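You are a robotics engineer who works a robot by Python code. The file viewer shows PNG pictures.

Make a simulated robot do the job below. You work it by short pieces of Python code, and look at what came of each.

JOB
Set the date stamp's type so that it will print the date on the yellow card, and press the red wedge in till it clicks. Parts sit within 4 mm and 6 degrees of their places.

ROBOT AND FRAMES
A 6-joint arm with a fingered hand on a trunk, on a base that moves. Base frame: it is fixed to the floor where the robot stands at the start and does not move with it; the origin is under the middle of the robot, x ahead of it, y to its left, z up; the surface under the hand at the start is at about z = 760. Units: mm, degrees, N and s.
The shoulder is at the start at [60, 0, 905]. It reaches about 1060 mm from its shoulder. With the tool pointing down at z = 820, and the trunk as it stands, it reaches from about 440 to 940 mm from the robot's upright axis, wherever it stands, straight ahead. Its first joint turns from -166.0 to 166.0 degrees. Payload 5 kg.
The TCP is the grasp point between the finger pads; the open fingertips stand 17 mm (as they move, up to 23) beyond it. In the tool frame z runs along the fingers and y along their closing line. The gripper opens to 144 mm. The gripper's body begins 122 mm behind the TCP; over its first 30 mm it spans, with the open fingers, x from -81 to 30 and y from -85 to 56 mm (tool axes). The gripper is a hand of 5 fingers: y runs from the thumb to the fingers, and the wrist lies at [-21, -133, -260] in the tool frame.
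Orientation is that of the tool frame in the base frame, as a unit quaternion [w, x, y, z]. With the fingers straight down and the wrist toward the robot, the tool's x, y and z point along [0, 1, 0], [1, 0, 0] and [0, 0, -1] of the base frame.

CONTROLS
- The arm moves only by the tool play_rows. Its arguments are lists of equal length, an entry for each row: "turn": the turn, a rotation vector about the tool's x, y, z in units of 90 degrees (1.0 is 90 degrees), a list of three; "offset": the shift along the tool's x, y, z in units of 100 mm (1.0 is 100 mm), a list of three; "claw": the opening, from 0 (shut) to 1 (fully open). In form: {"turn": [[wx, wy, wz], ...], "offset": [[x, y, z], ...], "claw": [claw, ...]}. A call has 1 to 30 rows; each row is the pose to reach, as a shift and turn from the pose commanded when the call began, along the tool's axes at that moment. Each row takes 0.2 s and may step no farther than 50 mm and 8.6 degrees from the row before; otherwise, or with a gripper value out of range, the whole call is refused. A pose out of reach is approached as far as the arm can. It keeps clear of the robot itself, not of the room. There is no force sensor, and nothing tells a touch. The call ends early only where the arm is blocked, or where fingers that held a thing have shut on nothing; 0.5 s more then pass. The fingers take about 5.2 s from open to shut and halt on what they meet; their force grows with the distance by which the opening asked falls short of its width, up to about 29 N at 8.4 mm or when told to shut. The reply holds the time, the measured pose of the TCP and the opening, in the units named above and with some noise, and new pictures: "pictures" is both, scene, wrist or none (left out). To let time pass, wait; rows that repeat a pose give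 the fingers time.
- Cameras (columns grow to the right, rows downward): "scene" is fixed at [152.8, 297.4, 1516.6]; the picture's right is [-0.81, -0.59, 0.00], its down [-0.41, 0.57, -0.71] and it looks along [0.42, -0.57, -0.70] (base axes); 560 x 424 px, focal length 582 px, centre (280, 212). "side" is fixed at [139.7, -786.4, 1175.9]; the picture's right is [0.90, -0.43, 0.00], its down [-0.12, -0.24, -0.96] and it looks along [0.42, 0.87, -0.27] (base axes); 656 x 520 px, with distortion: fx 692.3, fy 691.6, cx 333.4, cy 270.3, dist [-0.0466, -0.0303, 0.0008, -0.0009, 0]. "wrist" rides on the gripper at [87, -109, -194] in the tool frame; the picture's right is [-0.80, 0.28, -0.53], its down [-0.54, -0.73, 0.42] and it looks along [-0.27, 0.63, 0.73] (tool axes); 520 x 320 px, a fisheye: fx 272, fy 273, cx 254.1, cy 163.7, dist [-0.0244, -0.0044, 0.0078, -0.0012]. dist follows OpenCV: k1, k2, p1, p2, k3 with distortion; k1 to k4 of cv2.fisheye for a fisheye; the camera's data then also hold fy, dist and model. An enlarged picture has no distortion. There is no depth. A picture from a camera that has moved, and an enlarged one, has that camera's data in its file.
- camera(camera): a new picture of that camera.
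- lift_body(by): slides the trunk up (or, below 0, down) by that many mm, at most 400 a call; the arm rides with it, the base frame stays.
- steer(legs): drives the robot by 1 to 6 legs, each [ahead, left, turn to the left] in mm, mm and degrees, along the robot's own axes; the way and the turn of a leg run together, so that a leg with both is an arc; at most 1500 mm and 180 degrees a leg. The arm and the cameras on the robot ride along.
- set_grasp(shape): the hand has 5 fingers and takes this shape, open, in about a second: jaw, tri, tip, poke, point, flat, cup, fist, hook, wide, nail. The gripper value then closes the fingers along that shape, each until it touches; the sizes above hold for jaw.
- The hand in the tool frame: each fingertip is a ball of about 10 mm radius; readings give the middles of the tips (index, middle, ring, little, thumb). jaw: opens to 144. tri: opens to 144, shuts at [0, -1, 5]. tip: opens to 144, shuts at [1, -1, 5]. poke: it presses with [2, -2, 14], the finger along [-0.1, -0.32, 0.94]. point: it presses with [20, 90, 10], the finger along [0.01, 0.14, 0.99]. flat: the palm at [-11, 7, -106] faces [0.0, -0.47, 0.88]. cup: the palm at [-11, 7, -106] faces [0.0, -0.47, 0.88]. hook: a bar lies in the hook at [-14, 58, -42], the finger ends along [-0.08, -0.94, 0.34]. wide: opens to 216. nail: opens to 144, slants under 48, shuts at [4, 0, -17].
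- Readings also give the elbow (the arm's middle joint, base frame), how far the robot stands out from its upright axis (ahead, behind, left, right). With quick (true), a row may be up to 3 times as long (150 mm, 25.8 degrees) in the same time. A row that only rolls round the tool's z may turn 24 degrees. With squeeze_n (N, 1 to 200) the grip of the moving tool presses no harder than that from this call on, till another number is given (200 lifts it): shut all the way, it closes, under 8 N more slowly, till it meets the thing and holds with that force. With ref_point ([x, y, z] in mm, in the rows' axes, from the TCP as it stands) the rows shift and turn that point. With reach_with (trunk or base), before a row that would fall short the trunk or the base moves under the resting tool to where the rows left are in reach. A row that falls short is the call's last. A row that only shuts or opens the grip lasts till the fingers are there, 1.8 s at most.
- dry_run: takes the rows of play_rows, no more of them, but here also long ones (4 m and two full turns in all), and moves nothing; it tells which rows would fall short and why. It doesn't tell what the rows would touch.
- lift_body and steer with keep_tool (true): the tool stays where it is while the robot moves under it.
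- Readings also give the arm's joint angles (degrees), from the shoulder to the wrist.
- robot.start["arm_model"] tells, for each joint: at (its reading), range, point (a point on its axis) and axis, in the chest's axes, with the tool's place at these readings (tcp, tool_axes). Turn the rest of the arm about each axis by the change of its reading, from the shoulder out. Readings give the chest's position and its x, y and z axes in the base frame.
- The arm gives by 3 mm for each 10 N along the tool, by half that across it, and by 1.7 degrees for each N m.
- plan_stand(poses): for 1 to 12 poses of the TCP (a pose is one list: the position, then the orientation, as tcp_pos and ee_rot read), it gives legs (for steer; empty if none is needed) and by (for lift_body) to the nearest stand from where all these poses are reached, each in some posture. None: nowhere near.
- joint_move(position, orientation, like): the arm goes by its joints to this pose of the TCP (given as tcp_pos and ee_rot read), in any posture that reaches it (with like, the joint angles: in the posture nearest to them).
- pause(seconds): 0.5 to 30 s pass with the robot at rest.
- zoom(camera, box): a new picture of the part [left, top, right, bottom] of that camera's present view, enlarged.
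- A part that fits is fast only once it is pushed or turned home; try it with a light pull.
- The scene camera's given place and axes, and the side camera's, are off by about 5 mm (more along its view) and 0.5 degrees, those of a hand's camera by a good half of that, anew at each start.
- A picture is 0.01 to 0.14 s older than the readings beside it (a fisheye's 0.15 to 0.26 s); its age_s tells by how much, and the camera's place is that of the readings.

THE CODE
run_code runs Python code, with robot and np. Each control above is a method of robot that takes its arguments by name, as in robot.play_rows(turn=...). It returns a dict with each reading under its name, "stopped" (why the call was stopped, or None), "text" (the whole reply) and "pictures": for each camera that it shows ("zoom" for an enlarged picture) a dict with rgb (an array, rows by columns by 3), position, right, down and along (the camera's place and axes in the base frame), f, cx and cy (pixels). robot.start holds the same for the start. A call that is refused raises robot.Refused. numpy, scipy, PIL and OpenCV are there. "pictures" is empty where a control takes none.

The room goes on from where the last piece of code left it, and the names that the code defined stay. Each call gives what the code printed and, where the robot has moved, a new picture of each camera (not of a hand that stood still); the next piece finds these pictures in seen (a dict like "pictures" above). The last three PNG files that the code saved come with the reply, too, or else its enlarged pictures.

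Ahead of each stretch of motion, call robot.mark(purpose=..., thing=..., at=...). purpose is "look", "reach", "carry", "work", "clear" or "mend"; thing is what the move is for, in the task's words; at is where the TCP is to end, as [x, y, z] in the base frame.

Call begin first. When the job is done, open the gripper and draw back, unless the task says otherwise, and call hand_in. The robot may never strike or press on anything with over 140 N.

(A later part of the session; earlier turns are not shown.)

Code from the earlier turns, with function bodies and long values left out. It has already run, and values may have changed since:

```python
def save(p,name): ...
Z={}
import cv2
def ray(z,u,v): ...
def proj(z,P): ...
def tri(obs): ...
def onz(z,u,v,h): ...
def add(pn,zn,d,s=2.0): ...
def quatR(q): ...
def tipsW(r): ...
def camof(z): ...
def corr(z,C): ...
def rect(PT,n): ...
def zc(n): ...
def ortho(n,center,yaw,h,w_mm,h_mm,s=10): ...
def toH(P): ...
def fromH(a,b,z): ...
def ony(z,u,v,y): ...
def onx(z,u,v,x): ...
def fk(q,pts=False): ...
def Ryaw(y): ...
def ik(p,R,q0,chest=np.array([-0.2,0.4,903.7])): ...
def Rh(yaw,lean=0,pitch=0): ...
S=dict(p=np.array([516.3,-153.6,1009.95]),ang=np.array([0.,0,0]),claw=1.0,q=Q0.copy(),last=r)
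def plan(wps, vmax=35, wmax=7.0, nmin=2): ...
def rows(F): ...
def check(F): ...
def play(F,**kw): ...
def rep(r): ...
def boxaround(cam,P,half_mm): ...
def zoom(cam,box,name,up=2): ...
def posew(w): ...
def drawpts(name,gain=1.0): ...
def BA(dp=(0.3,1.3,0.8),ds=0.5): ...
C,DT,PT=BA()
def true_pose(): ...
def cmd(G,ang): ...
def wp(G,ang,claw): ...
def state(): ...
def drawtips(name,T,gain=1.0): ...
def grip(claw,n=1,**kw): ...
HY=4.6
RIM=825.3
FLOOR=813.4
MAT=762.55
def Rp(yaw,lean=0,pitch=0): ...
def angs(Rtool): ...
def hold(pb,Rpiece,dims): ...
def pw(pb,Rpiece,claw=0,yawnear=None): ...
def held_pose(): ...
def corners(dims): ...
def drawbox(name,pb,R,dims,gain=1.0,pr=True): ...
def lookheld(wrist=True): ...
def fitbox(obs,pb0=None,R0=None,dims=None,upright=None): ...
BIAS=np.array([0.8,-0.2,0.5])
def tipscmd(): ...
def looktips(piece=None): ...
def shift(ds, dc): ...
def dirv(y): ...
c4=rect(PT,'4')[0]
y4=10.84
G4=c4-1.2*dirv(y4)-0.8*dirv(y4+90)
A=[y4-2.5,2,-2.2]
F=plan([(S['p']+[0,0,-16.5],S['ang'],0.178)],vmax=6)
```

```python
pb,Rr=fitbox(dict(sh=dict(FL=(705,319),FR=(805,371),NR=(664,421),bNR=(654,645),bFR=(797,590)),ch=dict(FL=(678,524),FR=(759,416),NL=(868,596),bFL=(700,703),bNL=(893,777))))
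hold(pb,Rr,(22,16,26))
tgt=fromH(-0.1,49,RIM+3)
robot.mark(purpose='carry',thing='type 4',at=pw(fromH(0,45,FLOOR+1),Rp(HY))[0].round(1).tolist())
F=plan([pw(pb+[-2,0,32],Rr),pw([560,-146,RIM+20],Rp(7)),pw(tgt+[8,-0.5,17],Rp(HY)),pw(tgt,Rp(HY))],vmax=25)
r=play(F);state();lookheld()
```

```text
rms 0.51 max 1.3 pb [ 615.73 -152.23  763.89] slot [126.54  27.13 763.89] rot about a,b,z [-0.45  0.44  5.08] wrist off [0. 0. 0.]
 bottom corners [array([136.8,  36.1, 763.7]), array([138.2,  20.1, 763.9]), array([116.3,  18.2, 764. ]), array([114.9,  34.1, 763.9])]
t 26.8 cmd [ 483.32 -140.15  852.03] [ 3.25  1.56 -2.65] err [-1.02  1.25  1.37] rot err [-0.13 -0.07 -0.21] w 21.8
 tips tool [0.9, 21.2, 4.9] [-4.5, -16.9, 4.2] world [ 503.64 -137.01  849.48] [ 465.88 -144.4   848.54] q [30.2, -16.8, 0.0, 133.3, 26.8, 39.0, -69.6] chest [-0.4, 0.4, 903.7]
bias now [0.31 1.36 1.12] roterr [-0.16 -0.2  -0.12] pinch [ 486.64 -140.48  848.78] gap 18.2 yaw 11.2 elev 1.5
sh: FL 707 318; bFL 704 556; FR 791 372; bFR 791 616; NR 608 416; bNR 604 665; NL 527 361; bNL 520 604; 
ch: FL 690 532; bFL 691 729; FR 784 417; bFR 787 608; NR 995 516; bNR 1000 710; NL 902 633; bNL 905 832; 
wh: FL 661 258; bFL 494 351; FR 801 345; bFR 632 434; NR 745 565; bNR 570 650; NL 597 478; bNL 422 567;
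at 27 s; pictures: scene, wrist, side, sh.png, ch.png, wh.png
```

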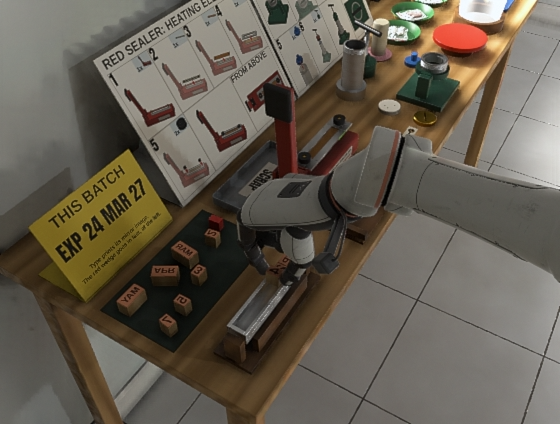

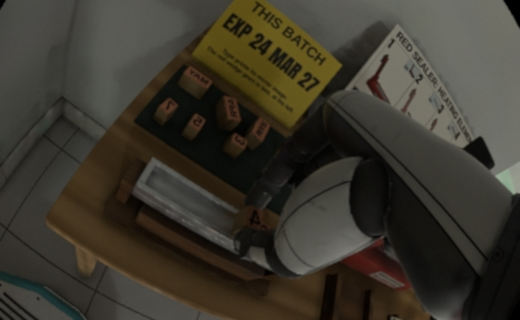

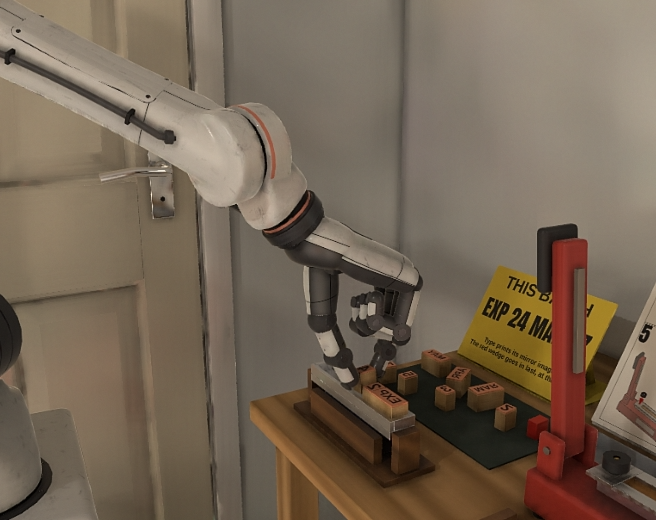

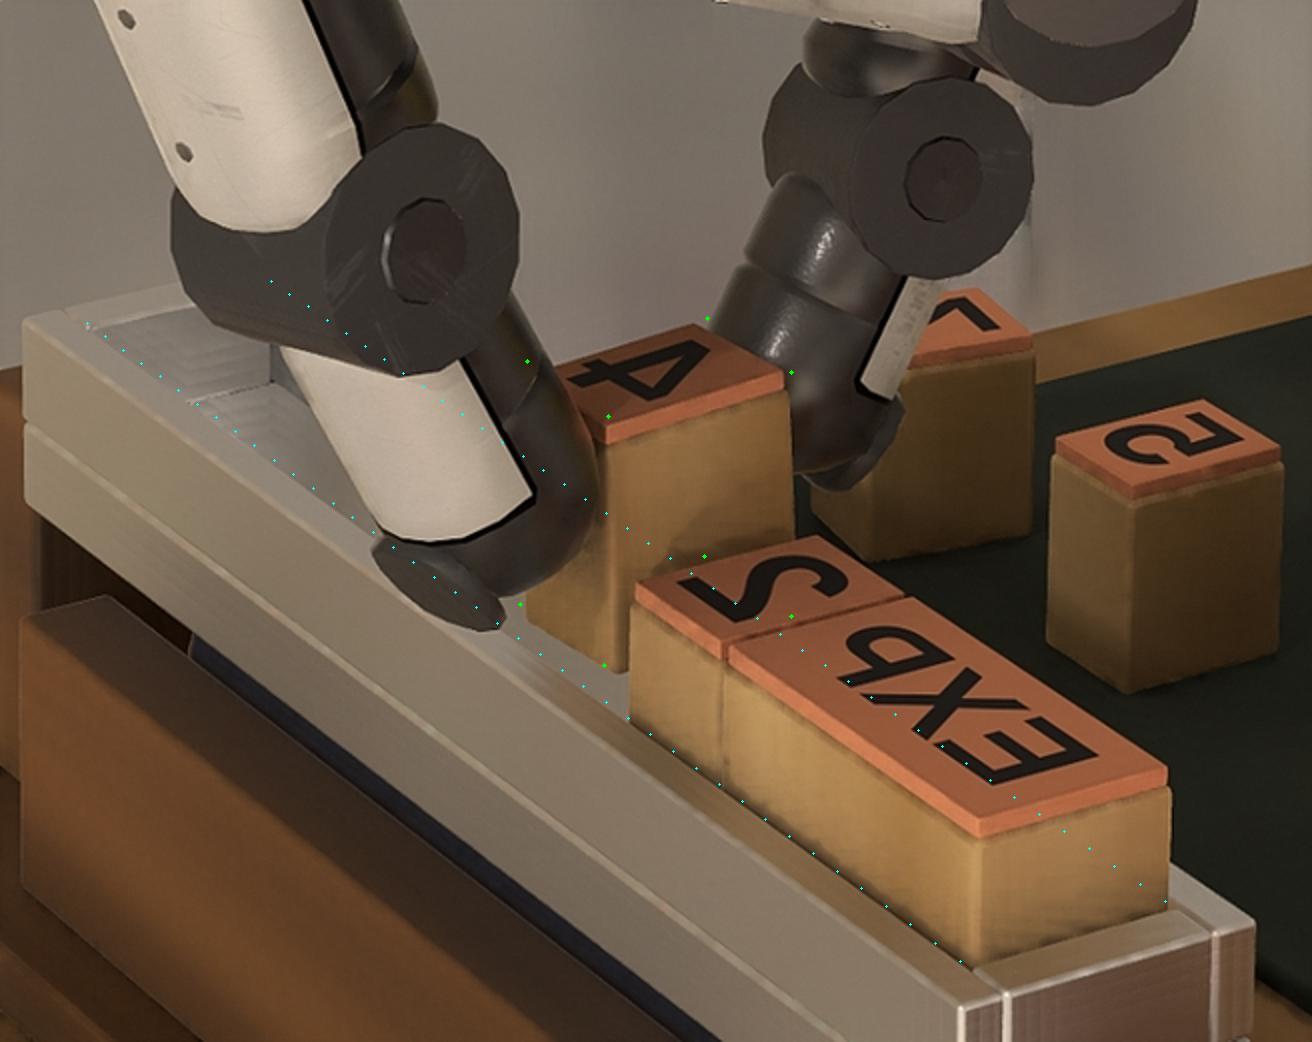

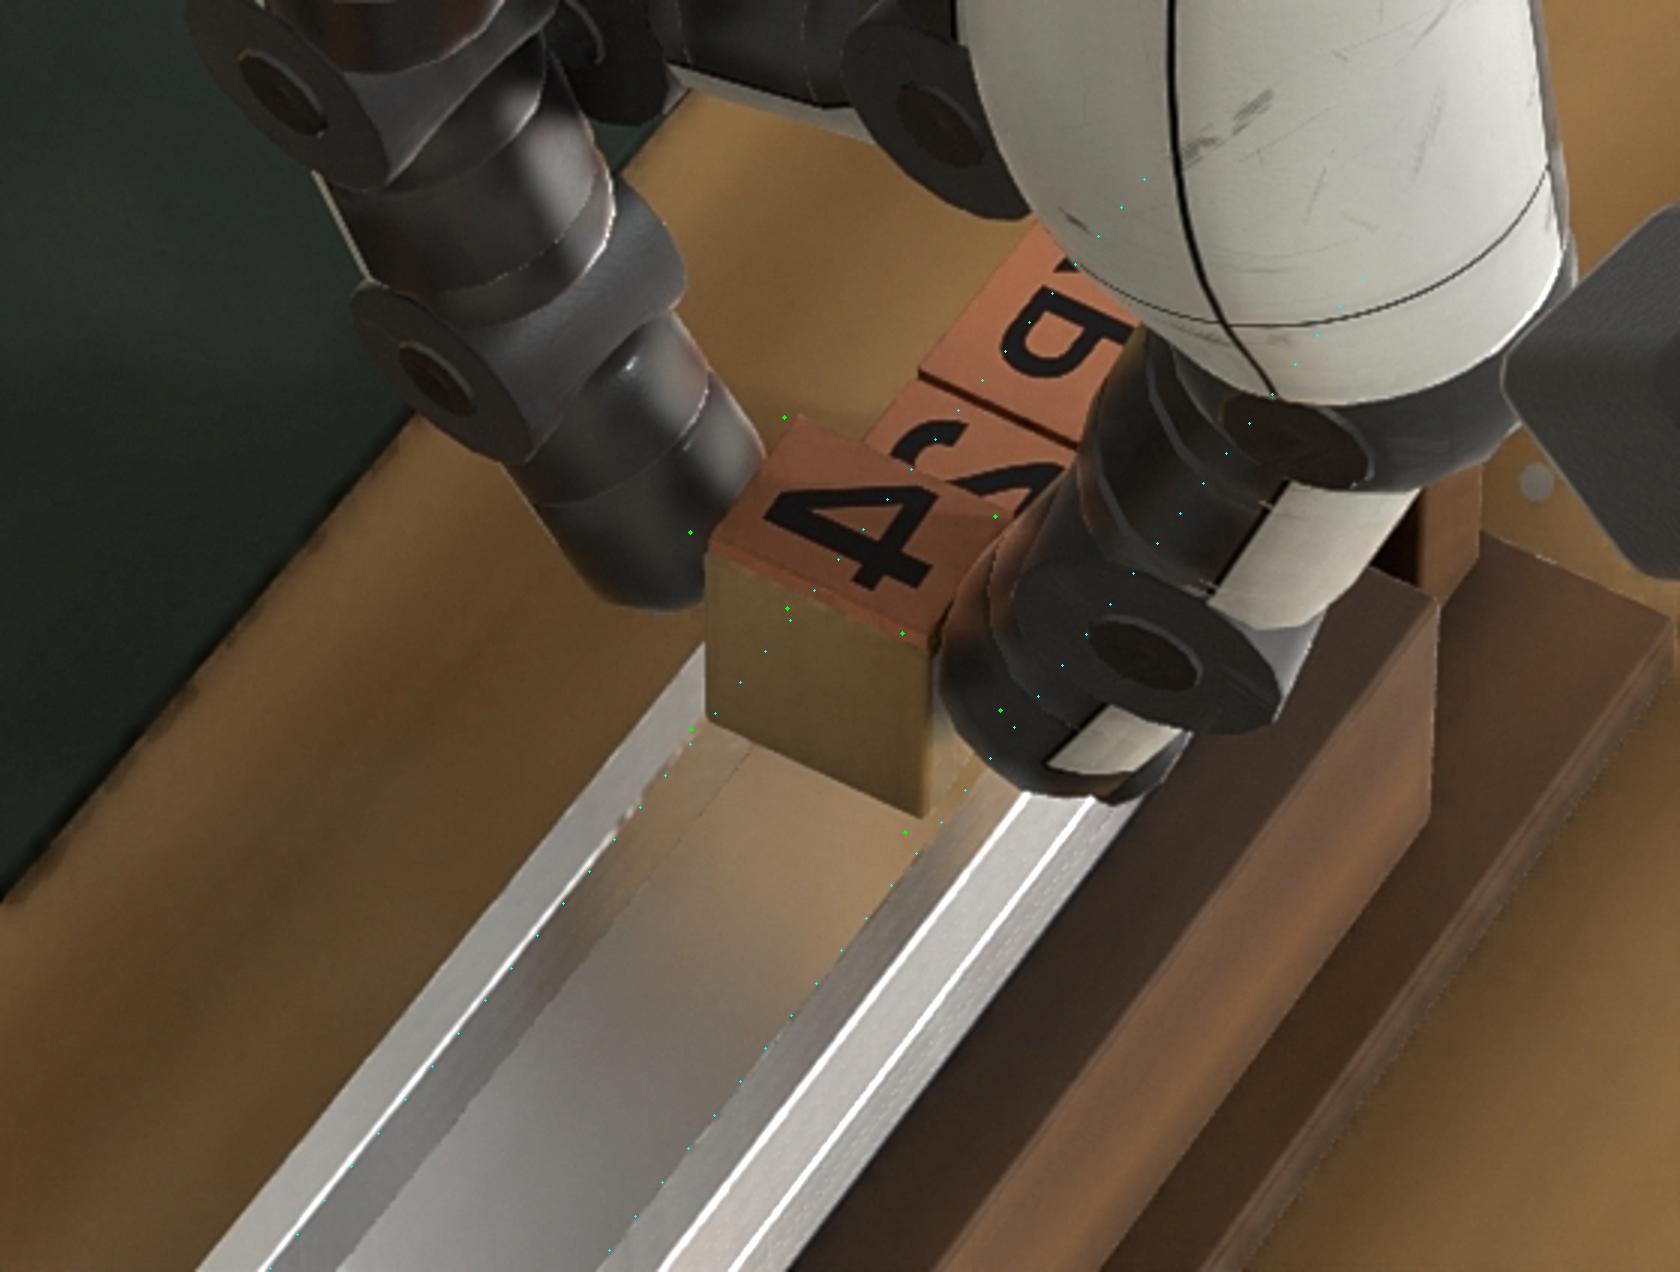

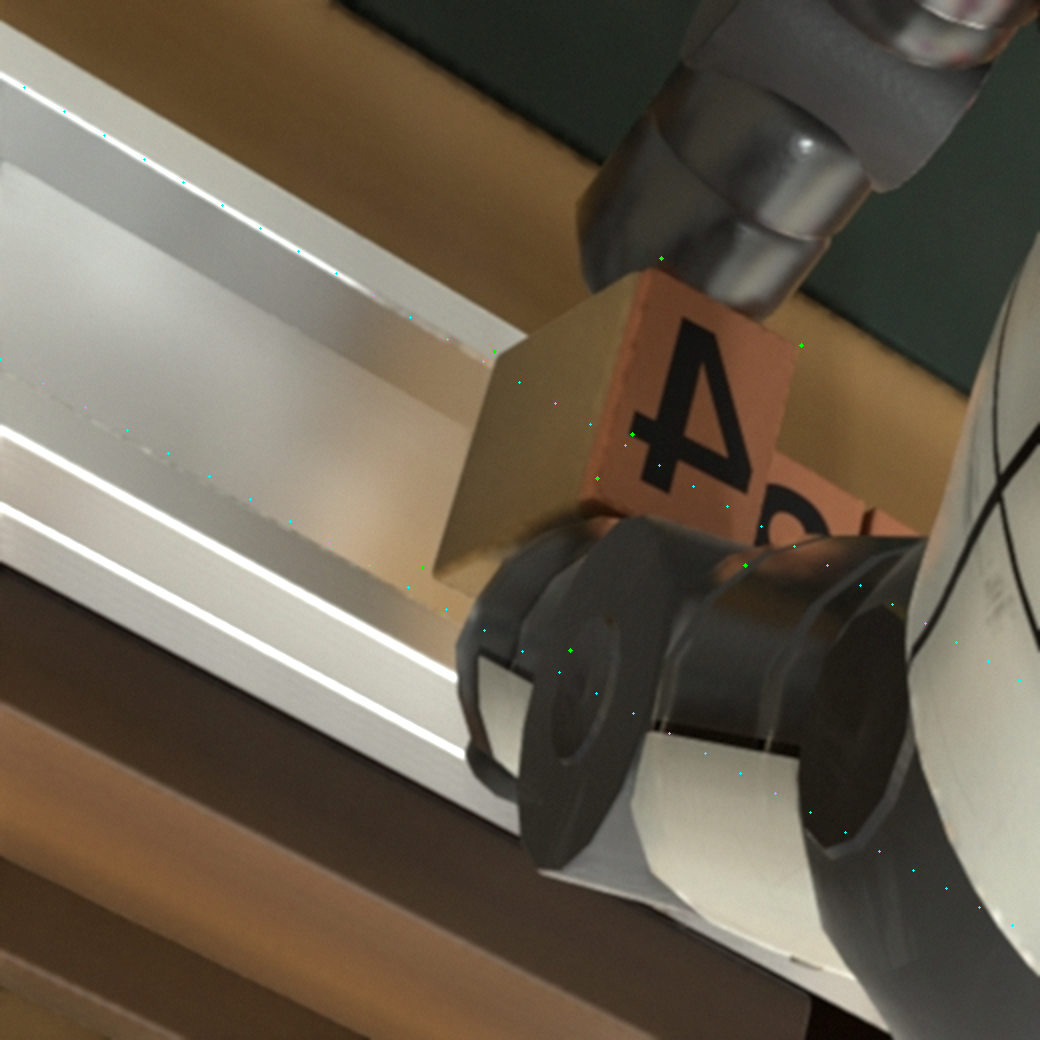

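```python
pb,Rr=fitbox(dict(sh=dict(FL=(695,323),FR=(783,373),NR=(605,427),bNL=(526,615),bNR=(616,673)),ch=dict(FL=(710,533),FR=(799,414),NL=(927,637),bFL=(708,718),bNL=(922,820)),wh=dict(FL=(656,267),FR=(797,348),NL=(600,496),bFL=(497,355),bNL=(434,577))))
```

```text
rms 0.83 max 2.4 pb [ 487.51 -142.26  828.41] slot [ -0.47  47.34 828.41] rot about a,b,z [-1.7  -2.21  2.08] wrist off [ 0.82  0.59 -0.67]
 bottom corners [array([ 10.2,  55.7, 828.6]), array([ 10.8,  39.8, 829.1]), array([-11.2,  38.9, 828.2]), array([-11.7,  54.9, 827.8])]
at 27 s; pictures: none, as the robot has not moved
```

```python
hold(pb,Rr,(22,16,26))
F=plan([pw(fromH(-0.05,47.5,RIM+0.8),Rp(HY-0.3))],vmax=2,wmax=2)
r=play(F);state();lookheld()
```

```text
t 28.0 cmd [ 484.76 -140.43  849.92] [ 0.82 -0.04 -0.38] err [0.54 0.83 1.58] rot err [ 0.04 -0.03 -0.01] w 21.2
 tips tool [0.9, 21.2, 4.9] [-5.2, -16.9, 2.9] world [ 506.52 -138.39  846.75] [ 468.5  -145.03  848.47] q [29.6, -14.9, 0.0, 131.1, 22.2, 40.5, -63.1] chest [-0.3, 0.4, 903.6]
bias now [1.7  1.15 1.47] roterr [ 0.18 -0.1  -0.01] pinch [ 489.21 -141.29  847.47] gap 18.3 yaw 9.9 elev -2.5
sh: FL 716 321; bFL 713 559; FR 799 375; bFR 799 619; NR 616 420; bNR 612 668; NL 535 364; bNL 528 606; 
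ch: FL 699 537; bFL 700 732; FR 794 422; bFR 797 613; NR 1004 521; bNR 1009 715; NL 911 638; bNL 913 837; 
wh: FL 655 290; bFL 498 376; FR 800 369; bFR 642 452; NR 746 600; bNR 582 676; NL 591 520; bNL 429 600;
at 28 s; pictures: scene, wrist, side, sh.png, ch.png, wh.png
```

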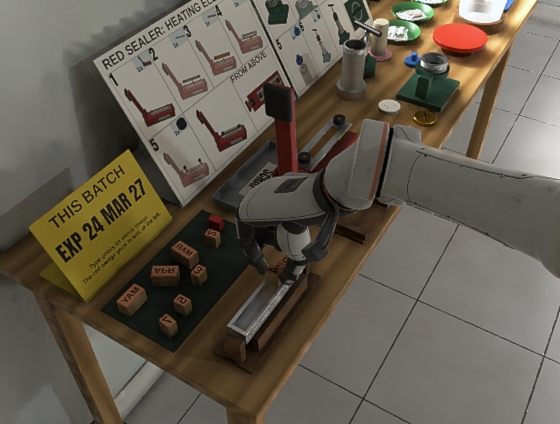

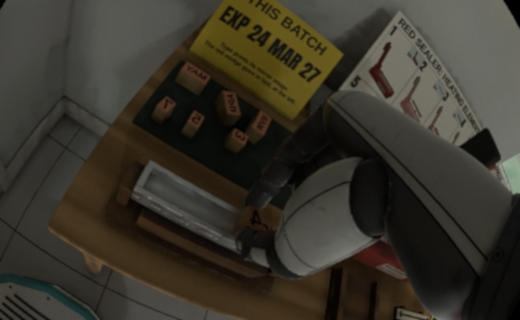

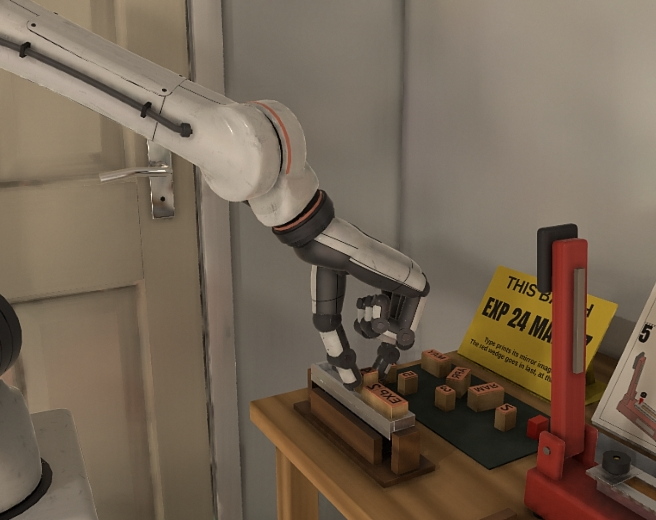

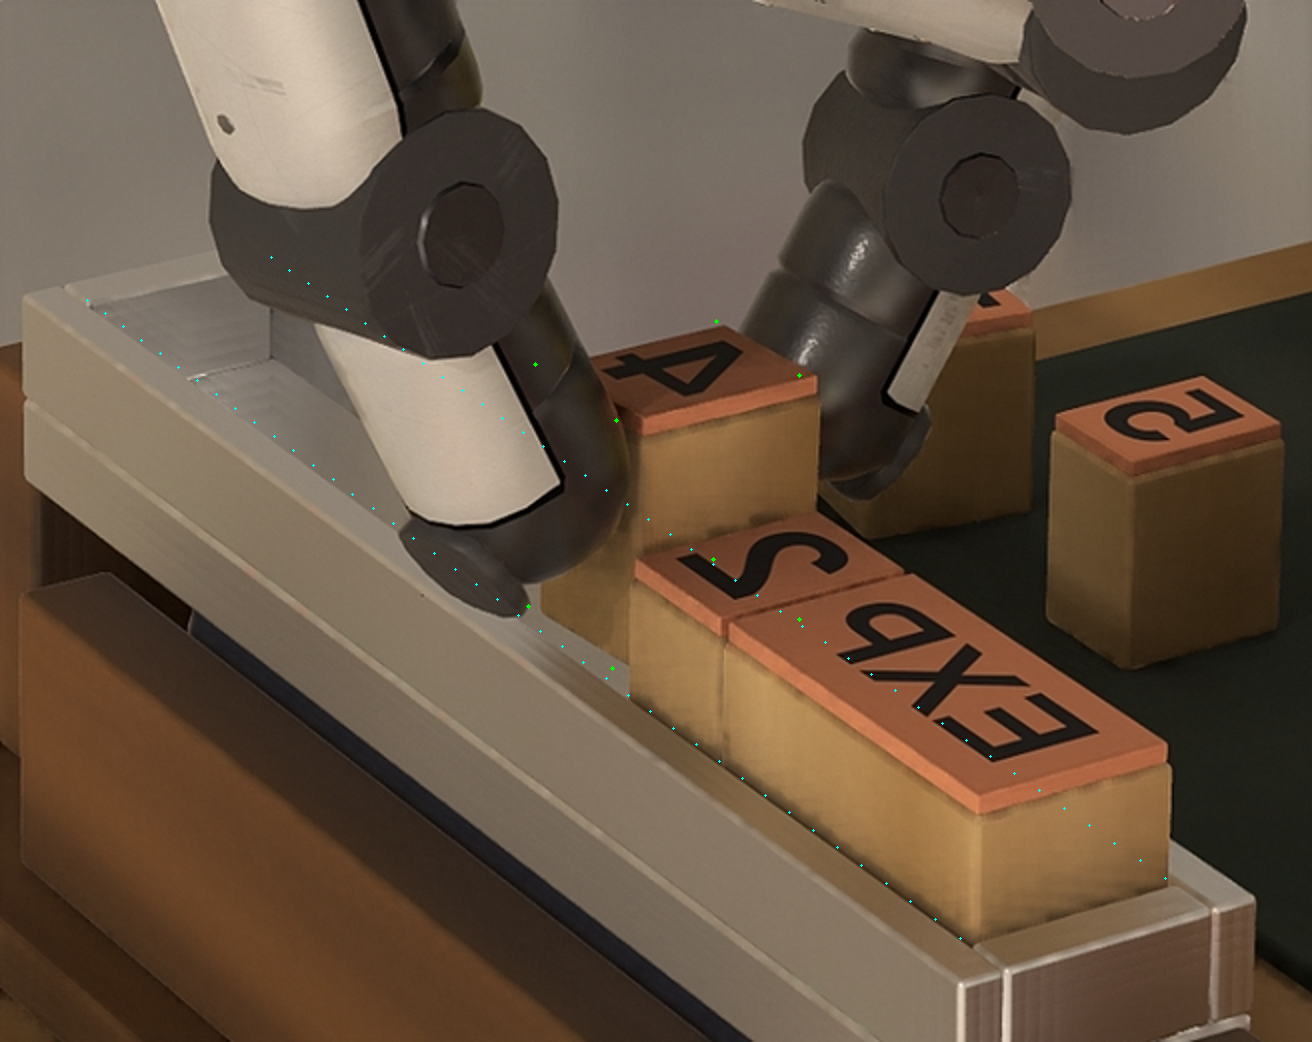

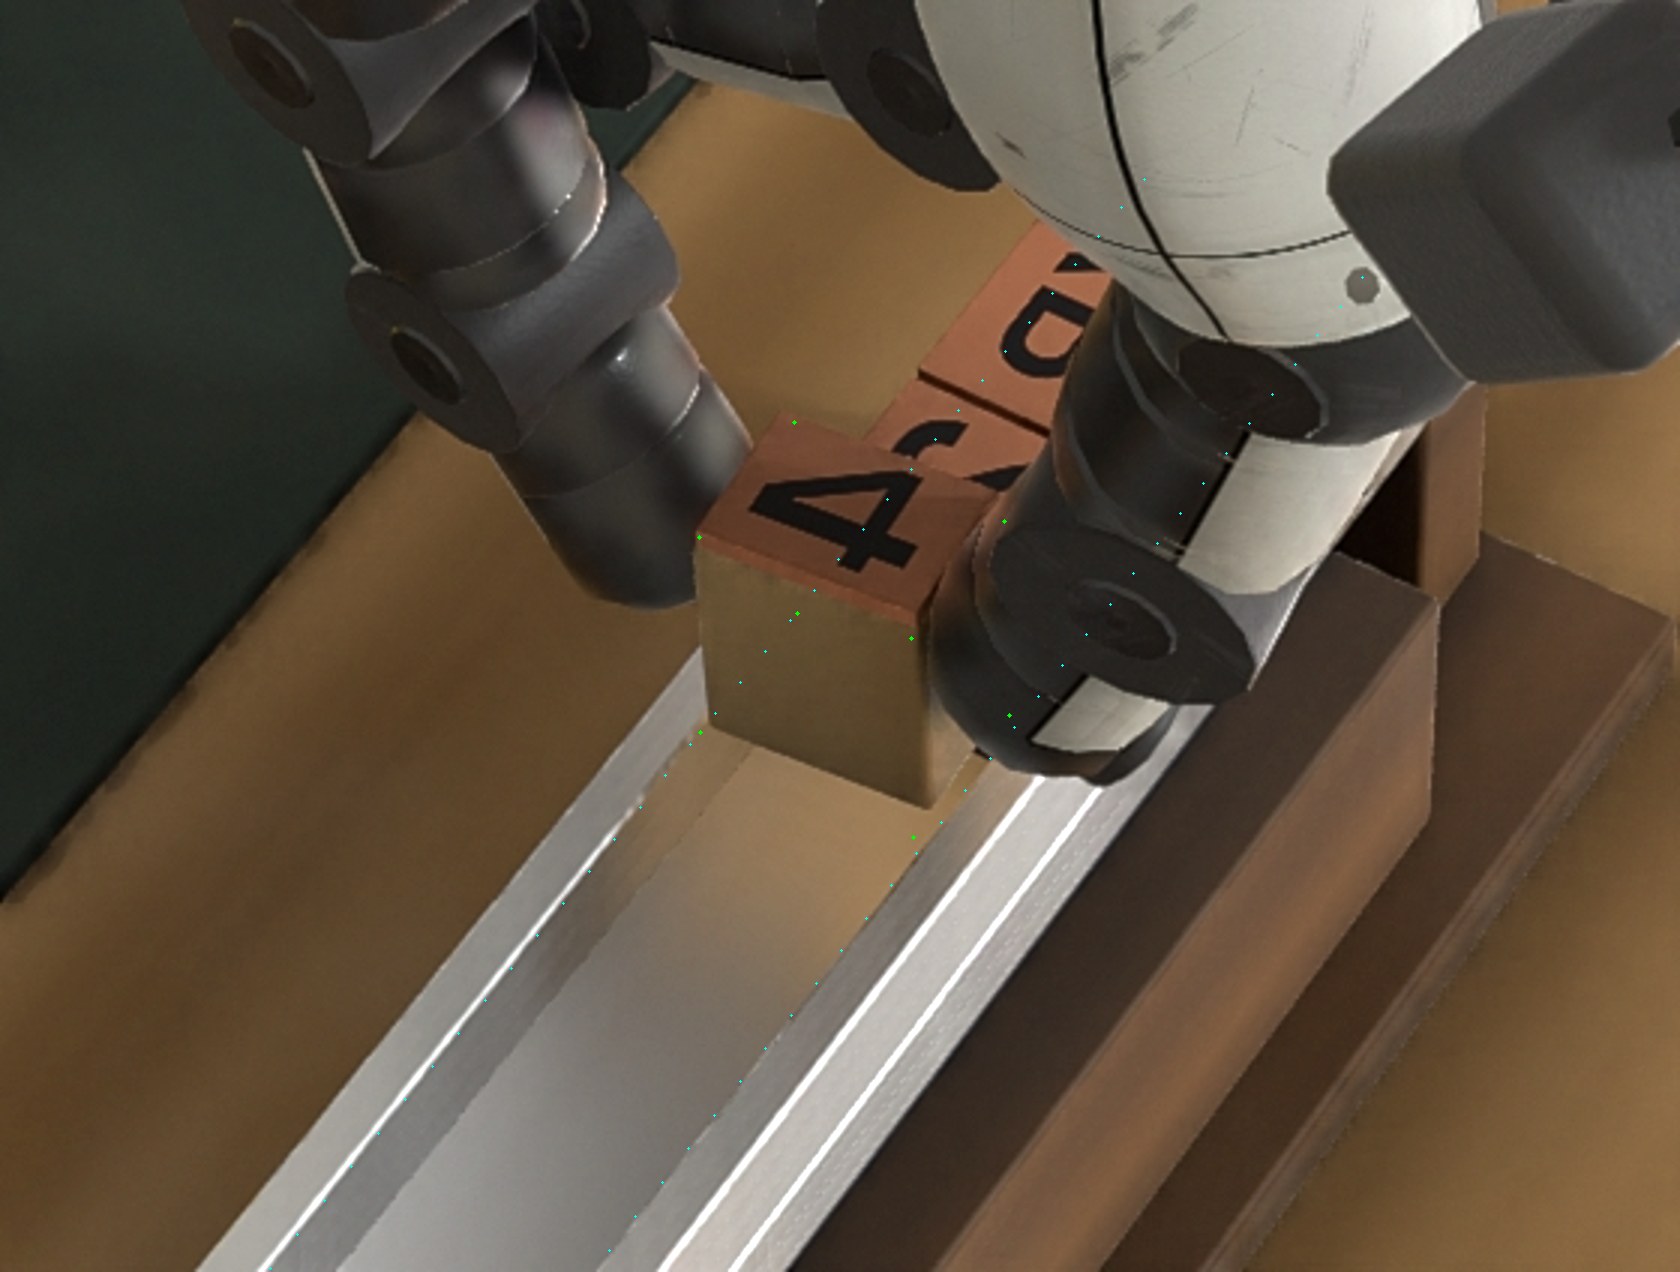

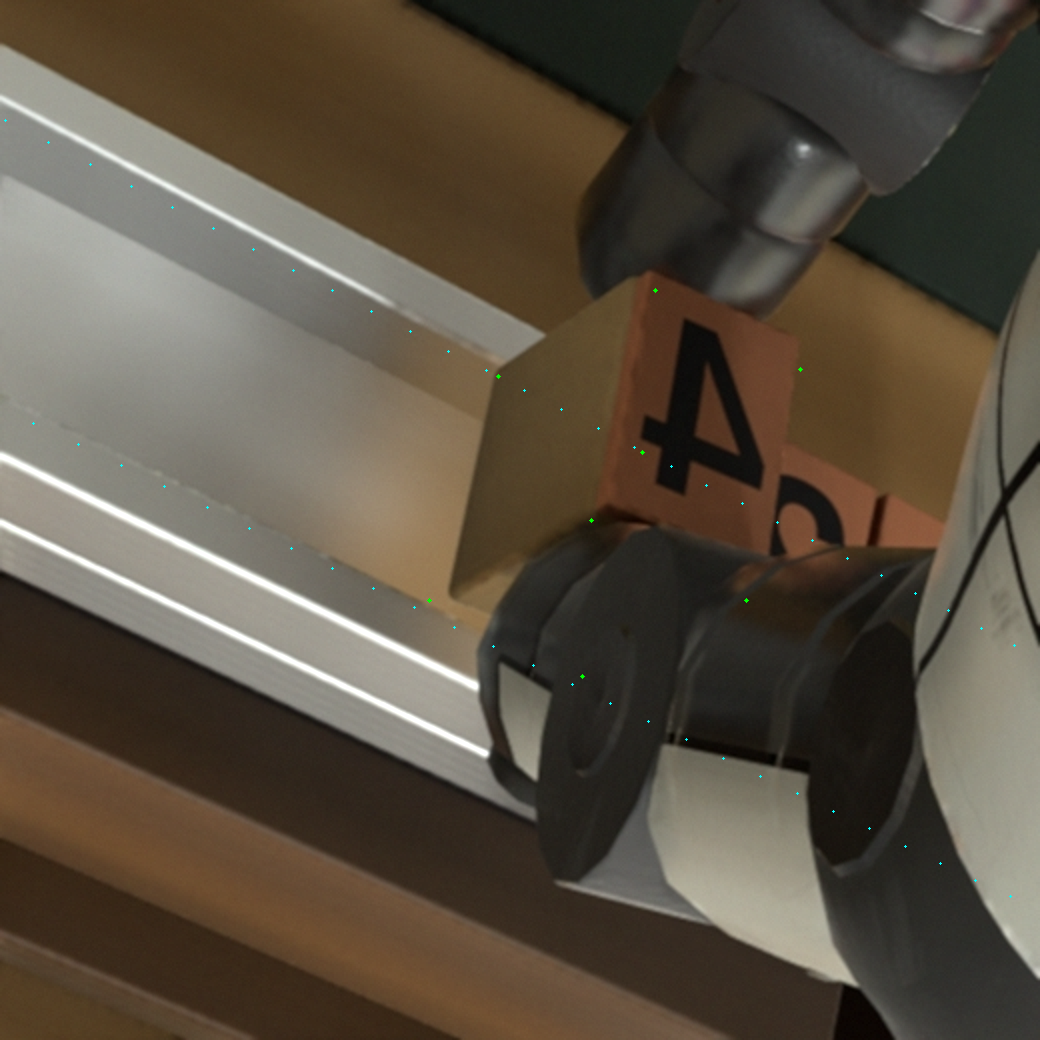

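```python
pb,Rr=fitbox(dict(sh=dict(FL=(725,325),FR=(817,375),NR=(641,418),bNL=(541,609)),ch=dict(FL=(698,530),FR=(781,412),NL=(917,613),bFL=(711,725),bNL=(930,809)),wh=dict(FL=(652,269),FR=(799,339),NL=(611,507),bFL=(497,372),bNL=(451,597))))
print(S['last']['fingertips'])
```

```text
rms 0.7 max 1.7 pb [ 488.33 -143.86  826.44] slot [  0.22  45.69 826.44] rot about a,b,z [-0.9   2.06  3.85] wrist off [ 1.01  1.16 -0.37]
 bottom corners [array([ 10.7,  54.4, 825.9]), array([ 11.7,  38.4, 826.2]), array([-10.2,  37. , 827. ]), array([-11.3,  52.9, 826.7])]
[[0.9, 21.2, 4.9], [-11.7, -2.7, -83.9], [-34.7, -5.5, -93.0], [-51.7, -8.4, -100.1], [-5.2, -16.9, 2.9]]
at 28 s; pictures: none, as the robot has not moved
```

```python
hold(pb,Rr,(22,16,26))
F=plan([pw(fromH(-0.1,47.3,RIM+1.0),Rp(HY-0.6)),pw(fromH(-0.1,47.3,RIM-2),Rp(HY-0.6))],vmax=2,wmax=3)
r=play(F);state();lookheld()
```

```text
t 29.4 cmd [ 483.76 -138.98  846.7 ] [-3.66 -1.15 -2.34] err [-0.46 -0.22  0.6 ] rot err [-0.11 -0.06  0.23] w 21.2
 tips tool [0.9, 21.2, 4.9] [-5.2, -16.9, 2.9] world [ 504.71 -139.49  843.31] [ 466.26 -143.34  843.6 ] q [29.5, -16.6, 0.0, 133.9, 25.2, 36.2, -59.8] chest [-0.3, 0.4, 903.6]
bias now [0.4  0.09 1.07] roterr [ 0.01 -0.14  0.14] pinch [ 486.89 -141.05  843.92] gap 18.3 yaw 5.6 elev -0.3
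sh: FL 717 324; bFL 714 562; FR 799 379; bFR 799 623; NR 616 424; bNR 612 671; NL 536 368; bNL 529 609; 
ch: FL 702 539; bFL 702 733; FR 797 424; bFR 800 614; NR 1006 524; bNR 1011 717; NL 912 641; bNL 915 839; 
wh: FL 660 267; bFL 504 365; FR 808 335; bFR 651 430; NR 775 566; bNR 611 656; NL 617 499; bNL 455 593;
at 29 s; pictures: scene, wrist, side, sh.png, ch.png, wh.png
```

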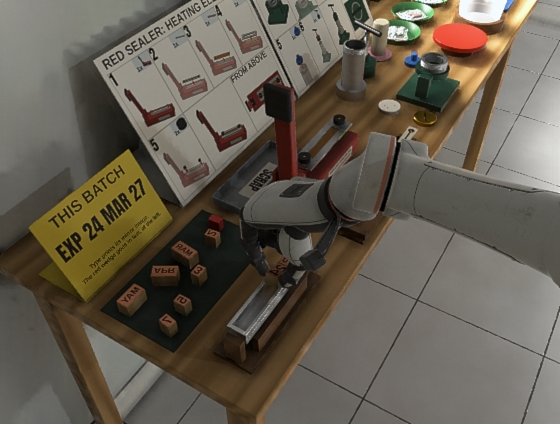

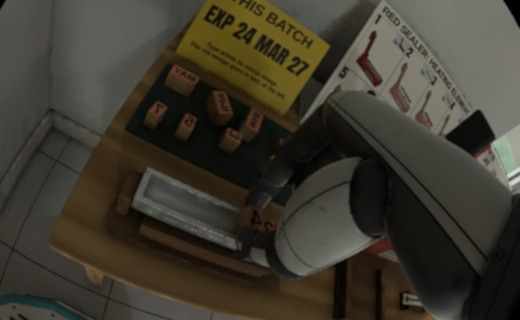

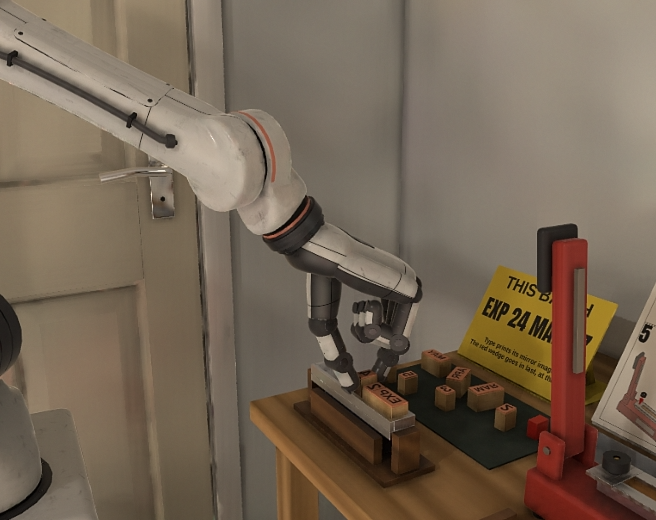

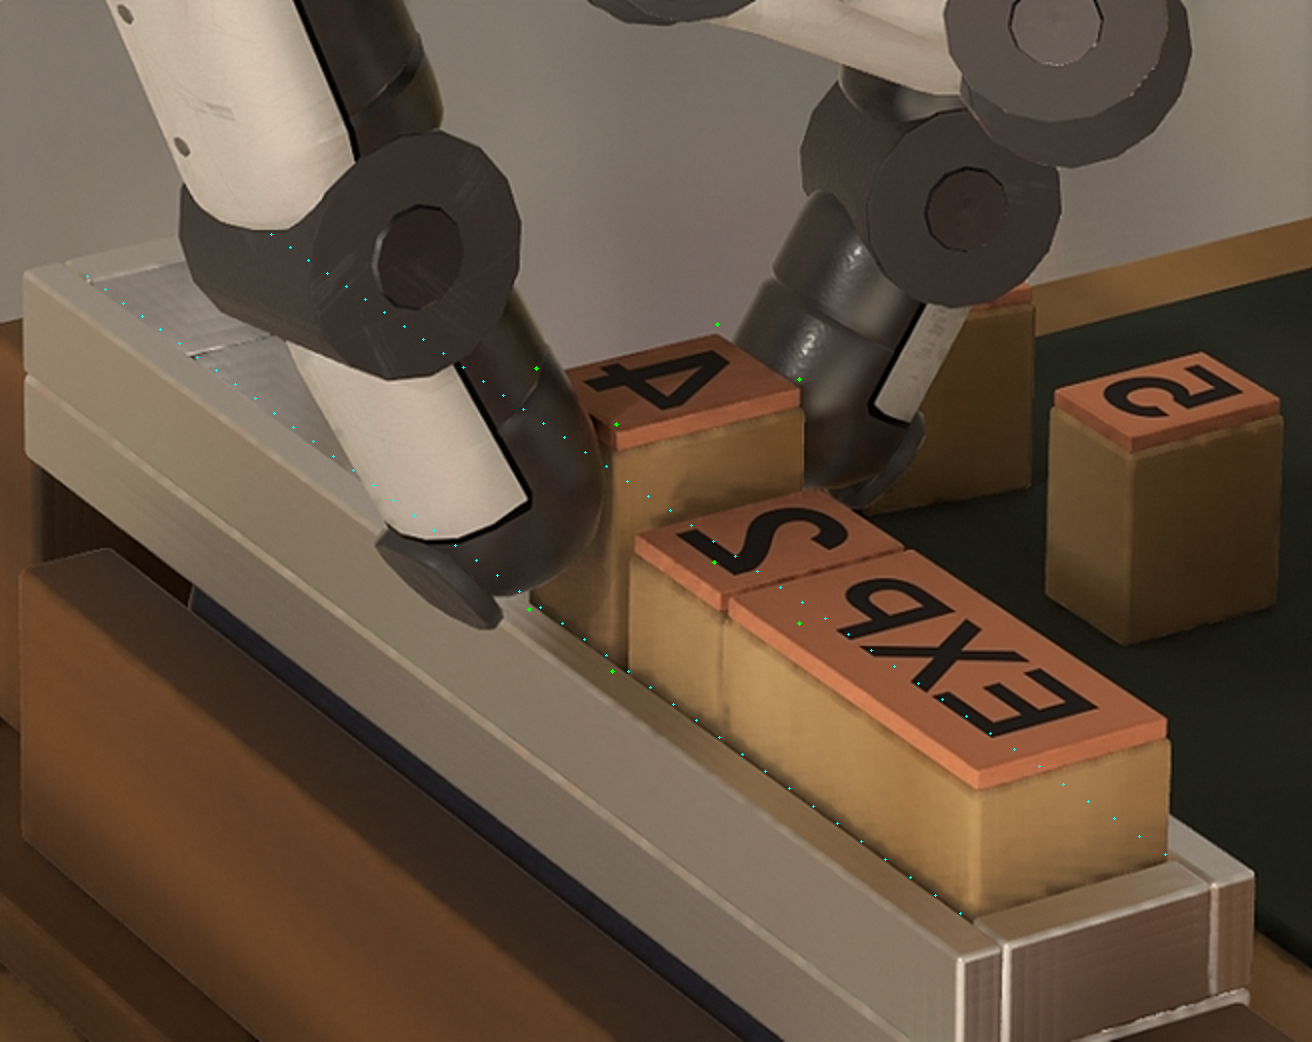

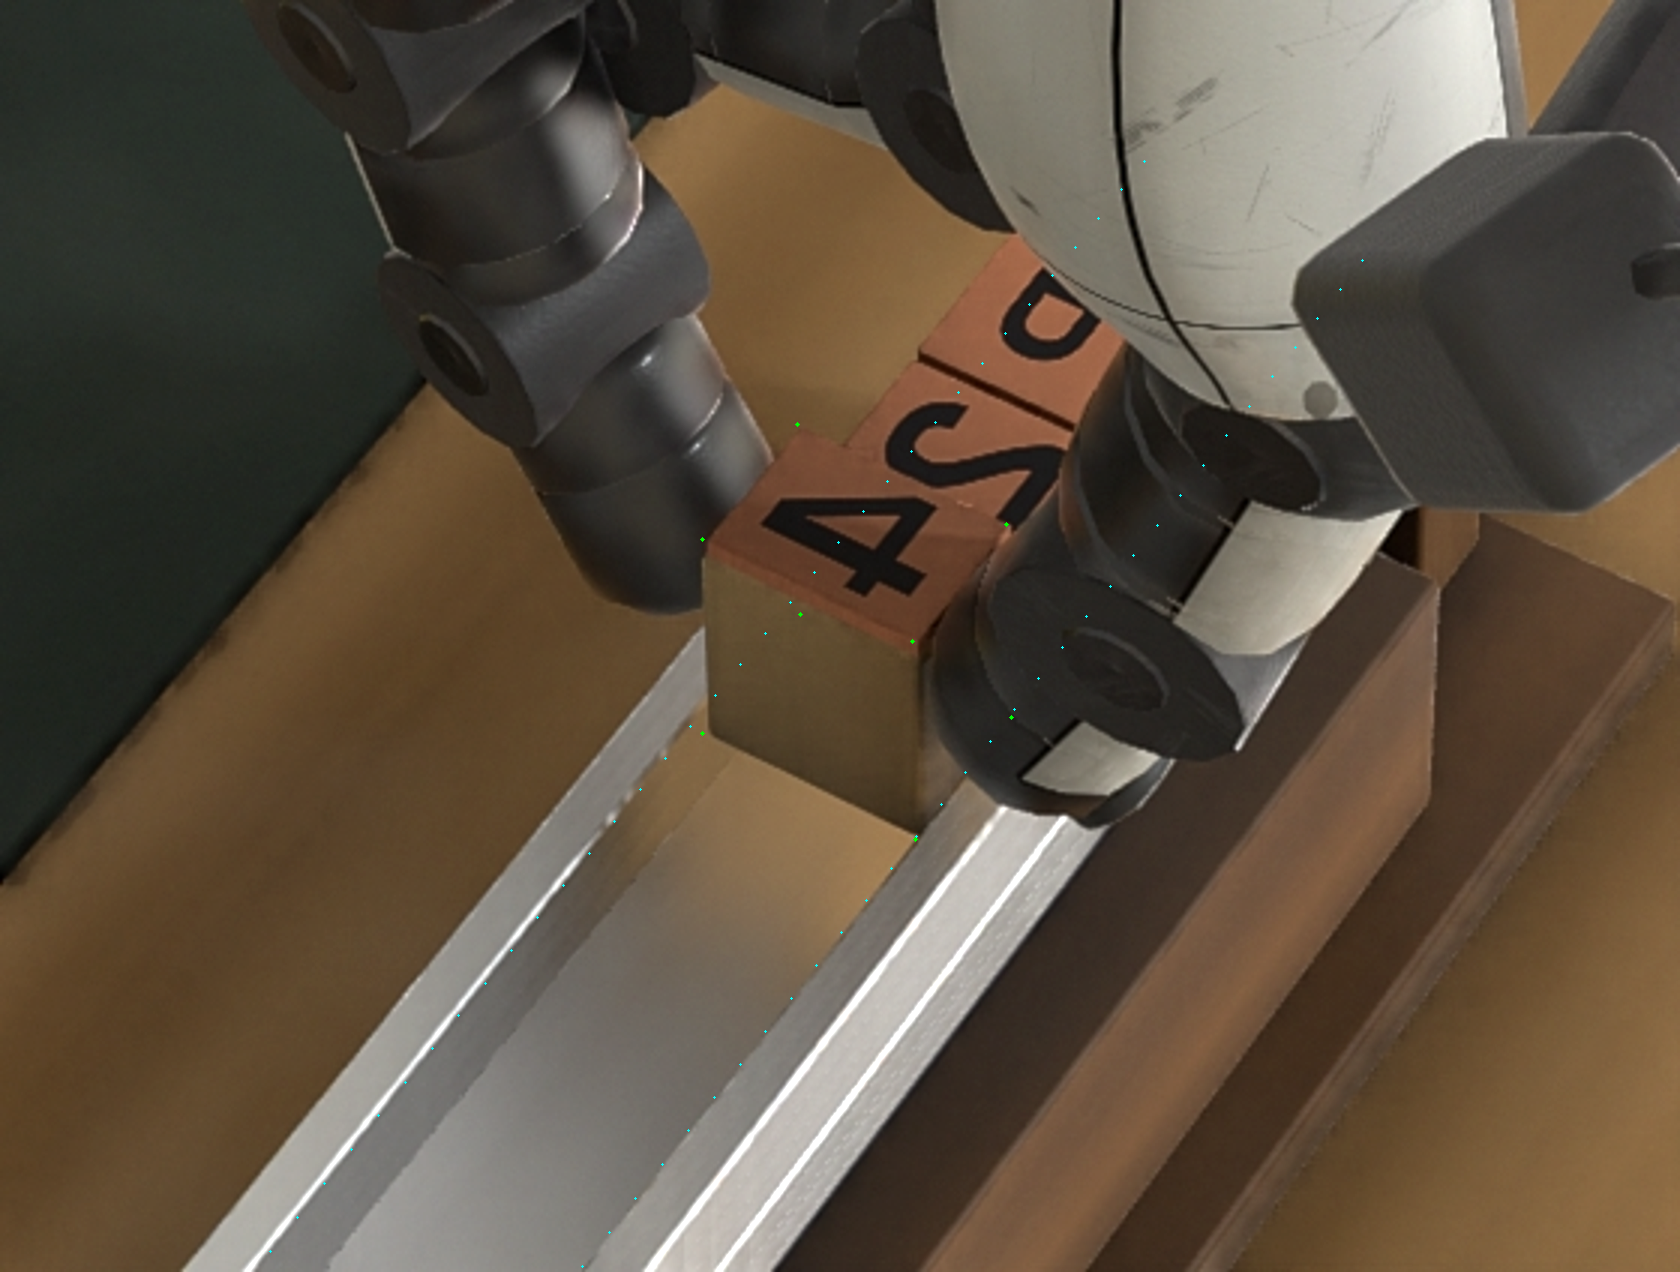

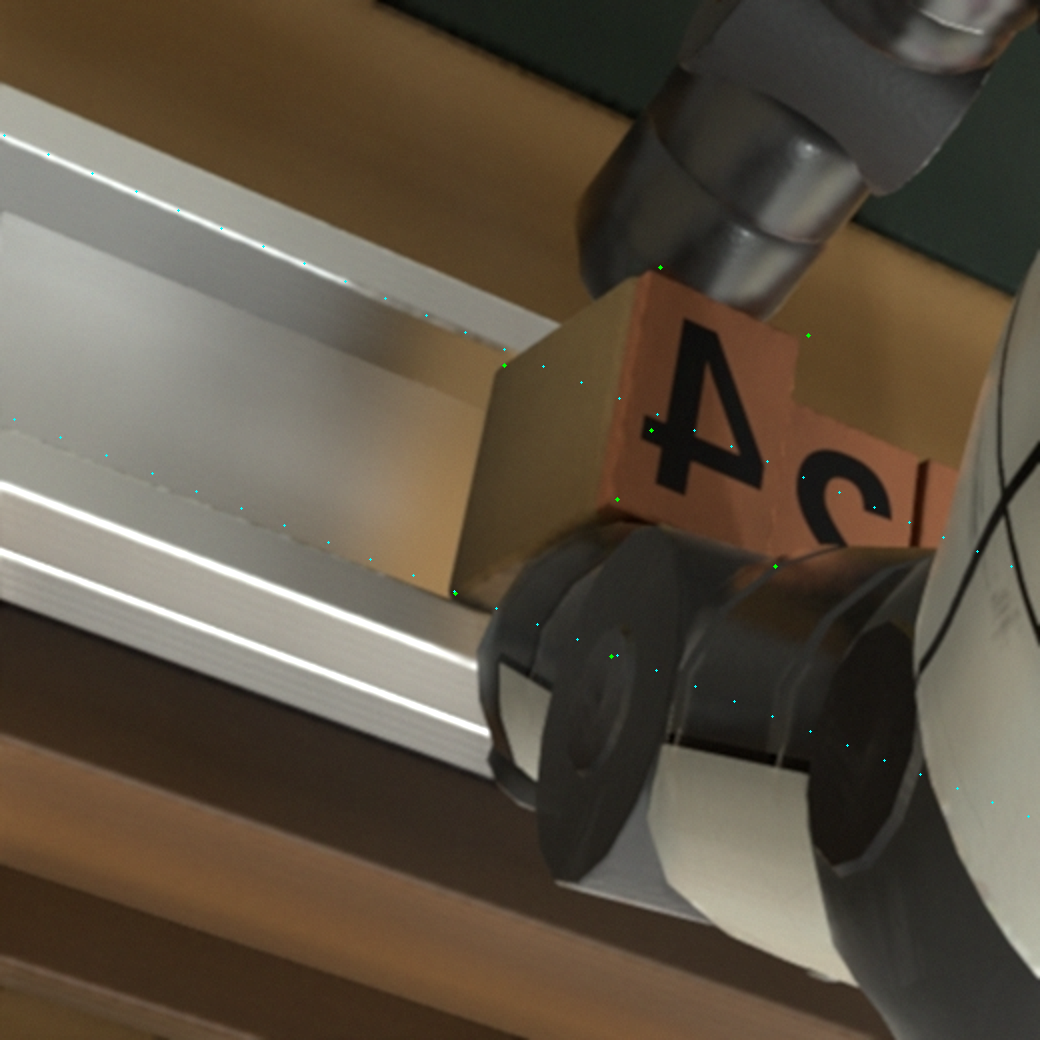

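```python
F=plan([pw(fromH(0.05,47,FLOOR+3),Rp(HY-0.4)),pw(fromH(0.05,44.9,FLOOR+1.9),Rp(HY-0.4))],vmax=3.5,wmax=1.2)
r=play(F)
robot.mark(purpose='clear',thing='type 4',at=(S['p']+[0,0,25]).round(1).tolist())
r=grip(0.19);state()
pb,R=held_pose()
zoom('side',boxaround('side',pb+[0,0,10],30),'sh');drawbox('sh',fromH(0,45,FLOOR),Rp(HY),(22,16,26))
cm=rect(PT,'MAR')[0];pm=np.array([cm[0],cm[1],MAT])
zoom('side',boxaround('side',cm-[0,0,10],30),'sm');drawbox('sm',pm,Rp(-2.7),(42,22,26))
zoom('scene',boxaround('scene',cm+[0,10,-10],30),'cm',3);drawbox('cm',pm,Rp(-2.7),(42,22,26),1.3)
```

```text
t 30.6 cmd [ 484.09 -141.38  838.7 ] [-3.46 -1.15 -2.34] err [-2.19  0.68  1.8 ] rot err [ 0.06 -0.06 -0.05] w 21.3
 tips tool [0.9, 21.2, 4.9] [-5.2, -16.9, 2.9] world [ 503.31 -141.01  836.51] [ 464.86 -144.8   836.79] q [29.8, -15.9, 0.0, 134.6, 27.1, 35.1, -61.5] chest [-0.4, 0.4, 903.7]
t 31.7 cmd [ 484.09 -141.38  838.7 ] [-3.46 -1.15 -2.34] err [-0.99 -0.92  0.2 ] rot err [ 0.06 -0.06 -0.05] w 26.3
 tips tool [1.1, 22.7, 4.7] [-6.1, -20.1, 2.7] world [ 506.01 -142.5   835.18] [ 462.8  -147.11  835.23] q [29.8, -15.7, 0.0, 134.5, 27.1, 35.0, -61.5] chest [-0.4, 0.4, 903.6]
bias now [ 1.34 -0.11 -0.05] roterr [ 0.04 -0.16 -0.11] pinch [ 487.28 -143.94  834.96] gap 23.1 yaw 6.0 elev 0.0
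sh: FL 704 342; bFL 701 578; FR 788 398; bFR 788 640; NR 606 445; bNR 602 691; NL 524 388; bNL 517 628; 
sm: FL 757 370; bFL 743 577; FR 870 445; bFR 858 658; NR 556 509; bNR 541 727; NL 448 431; bNL 431 642; 
cm: FL 675 481; bFL 704 660; FR 832 356; bFR 864 531; NR 1135 553; bNR 1167 731; NL 979 683; bNL 1008 865;
at 32 s; pictures: scene, wrist, side, sh.png, sm.png, cm.png
```

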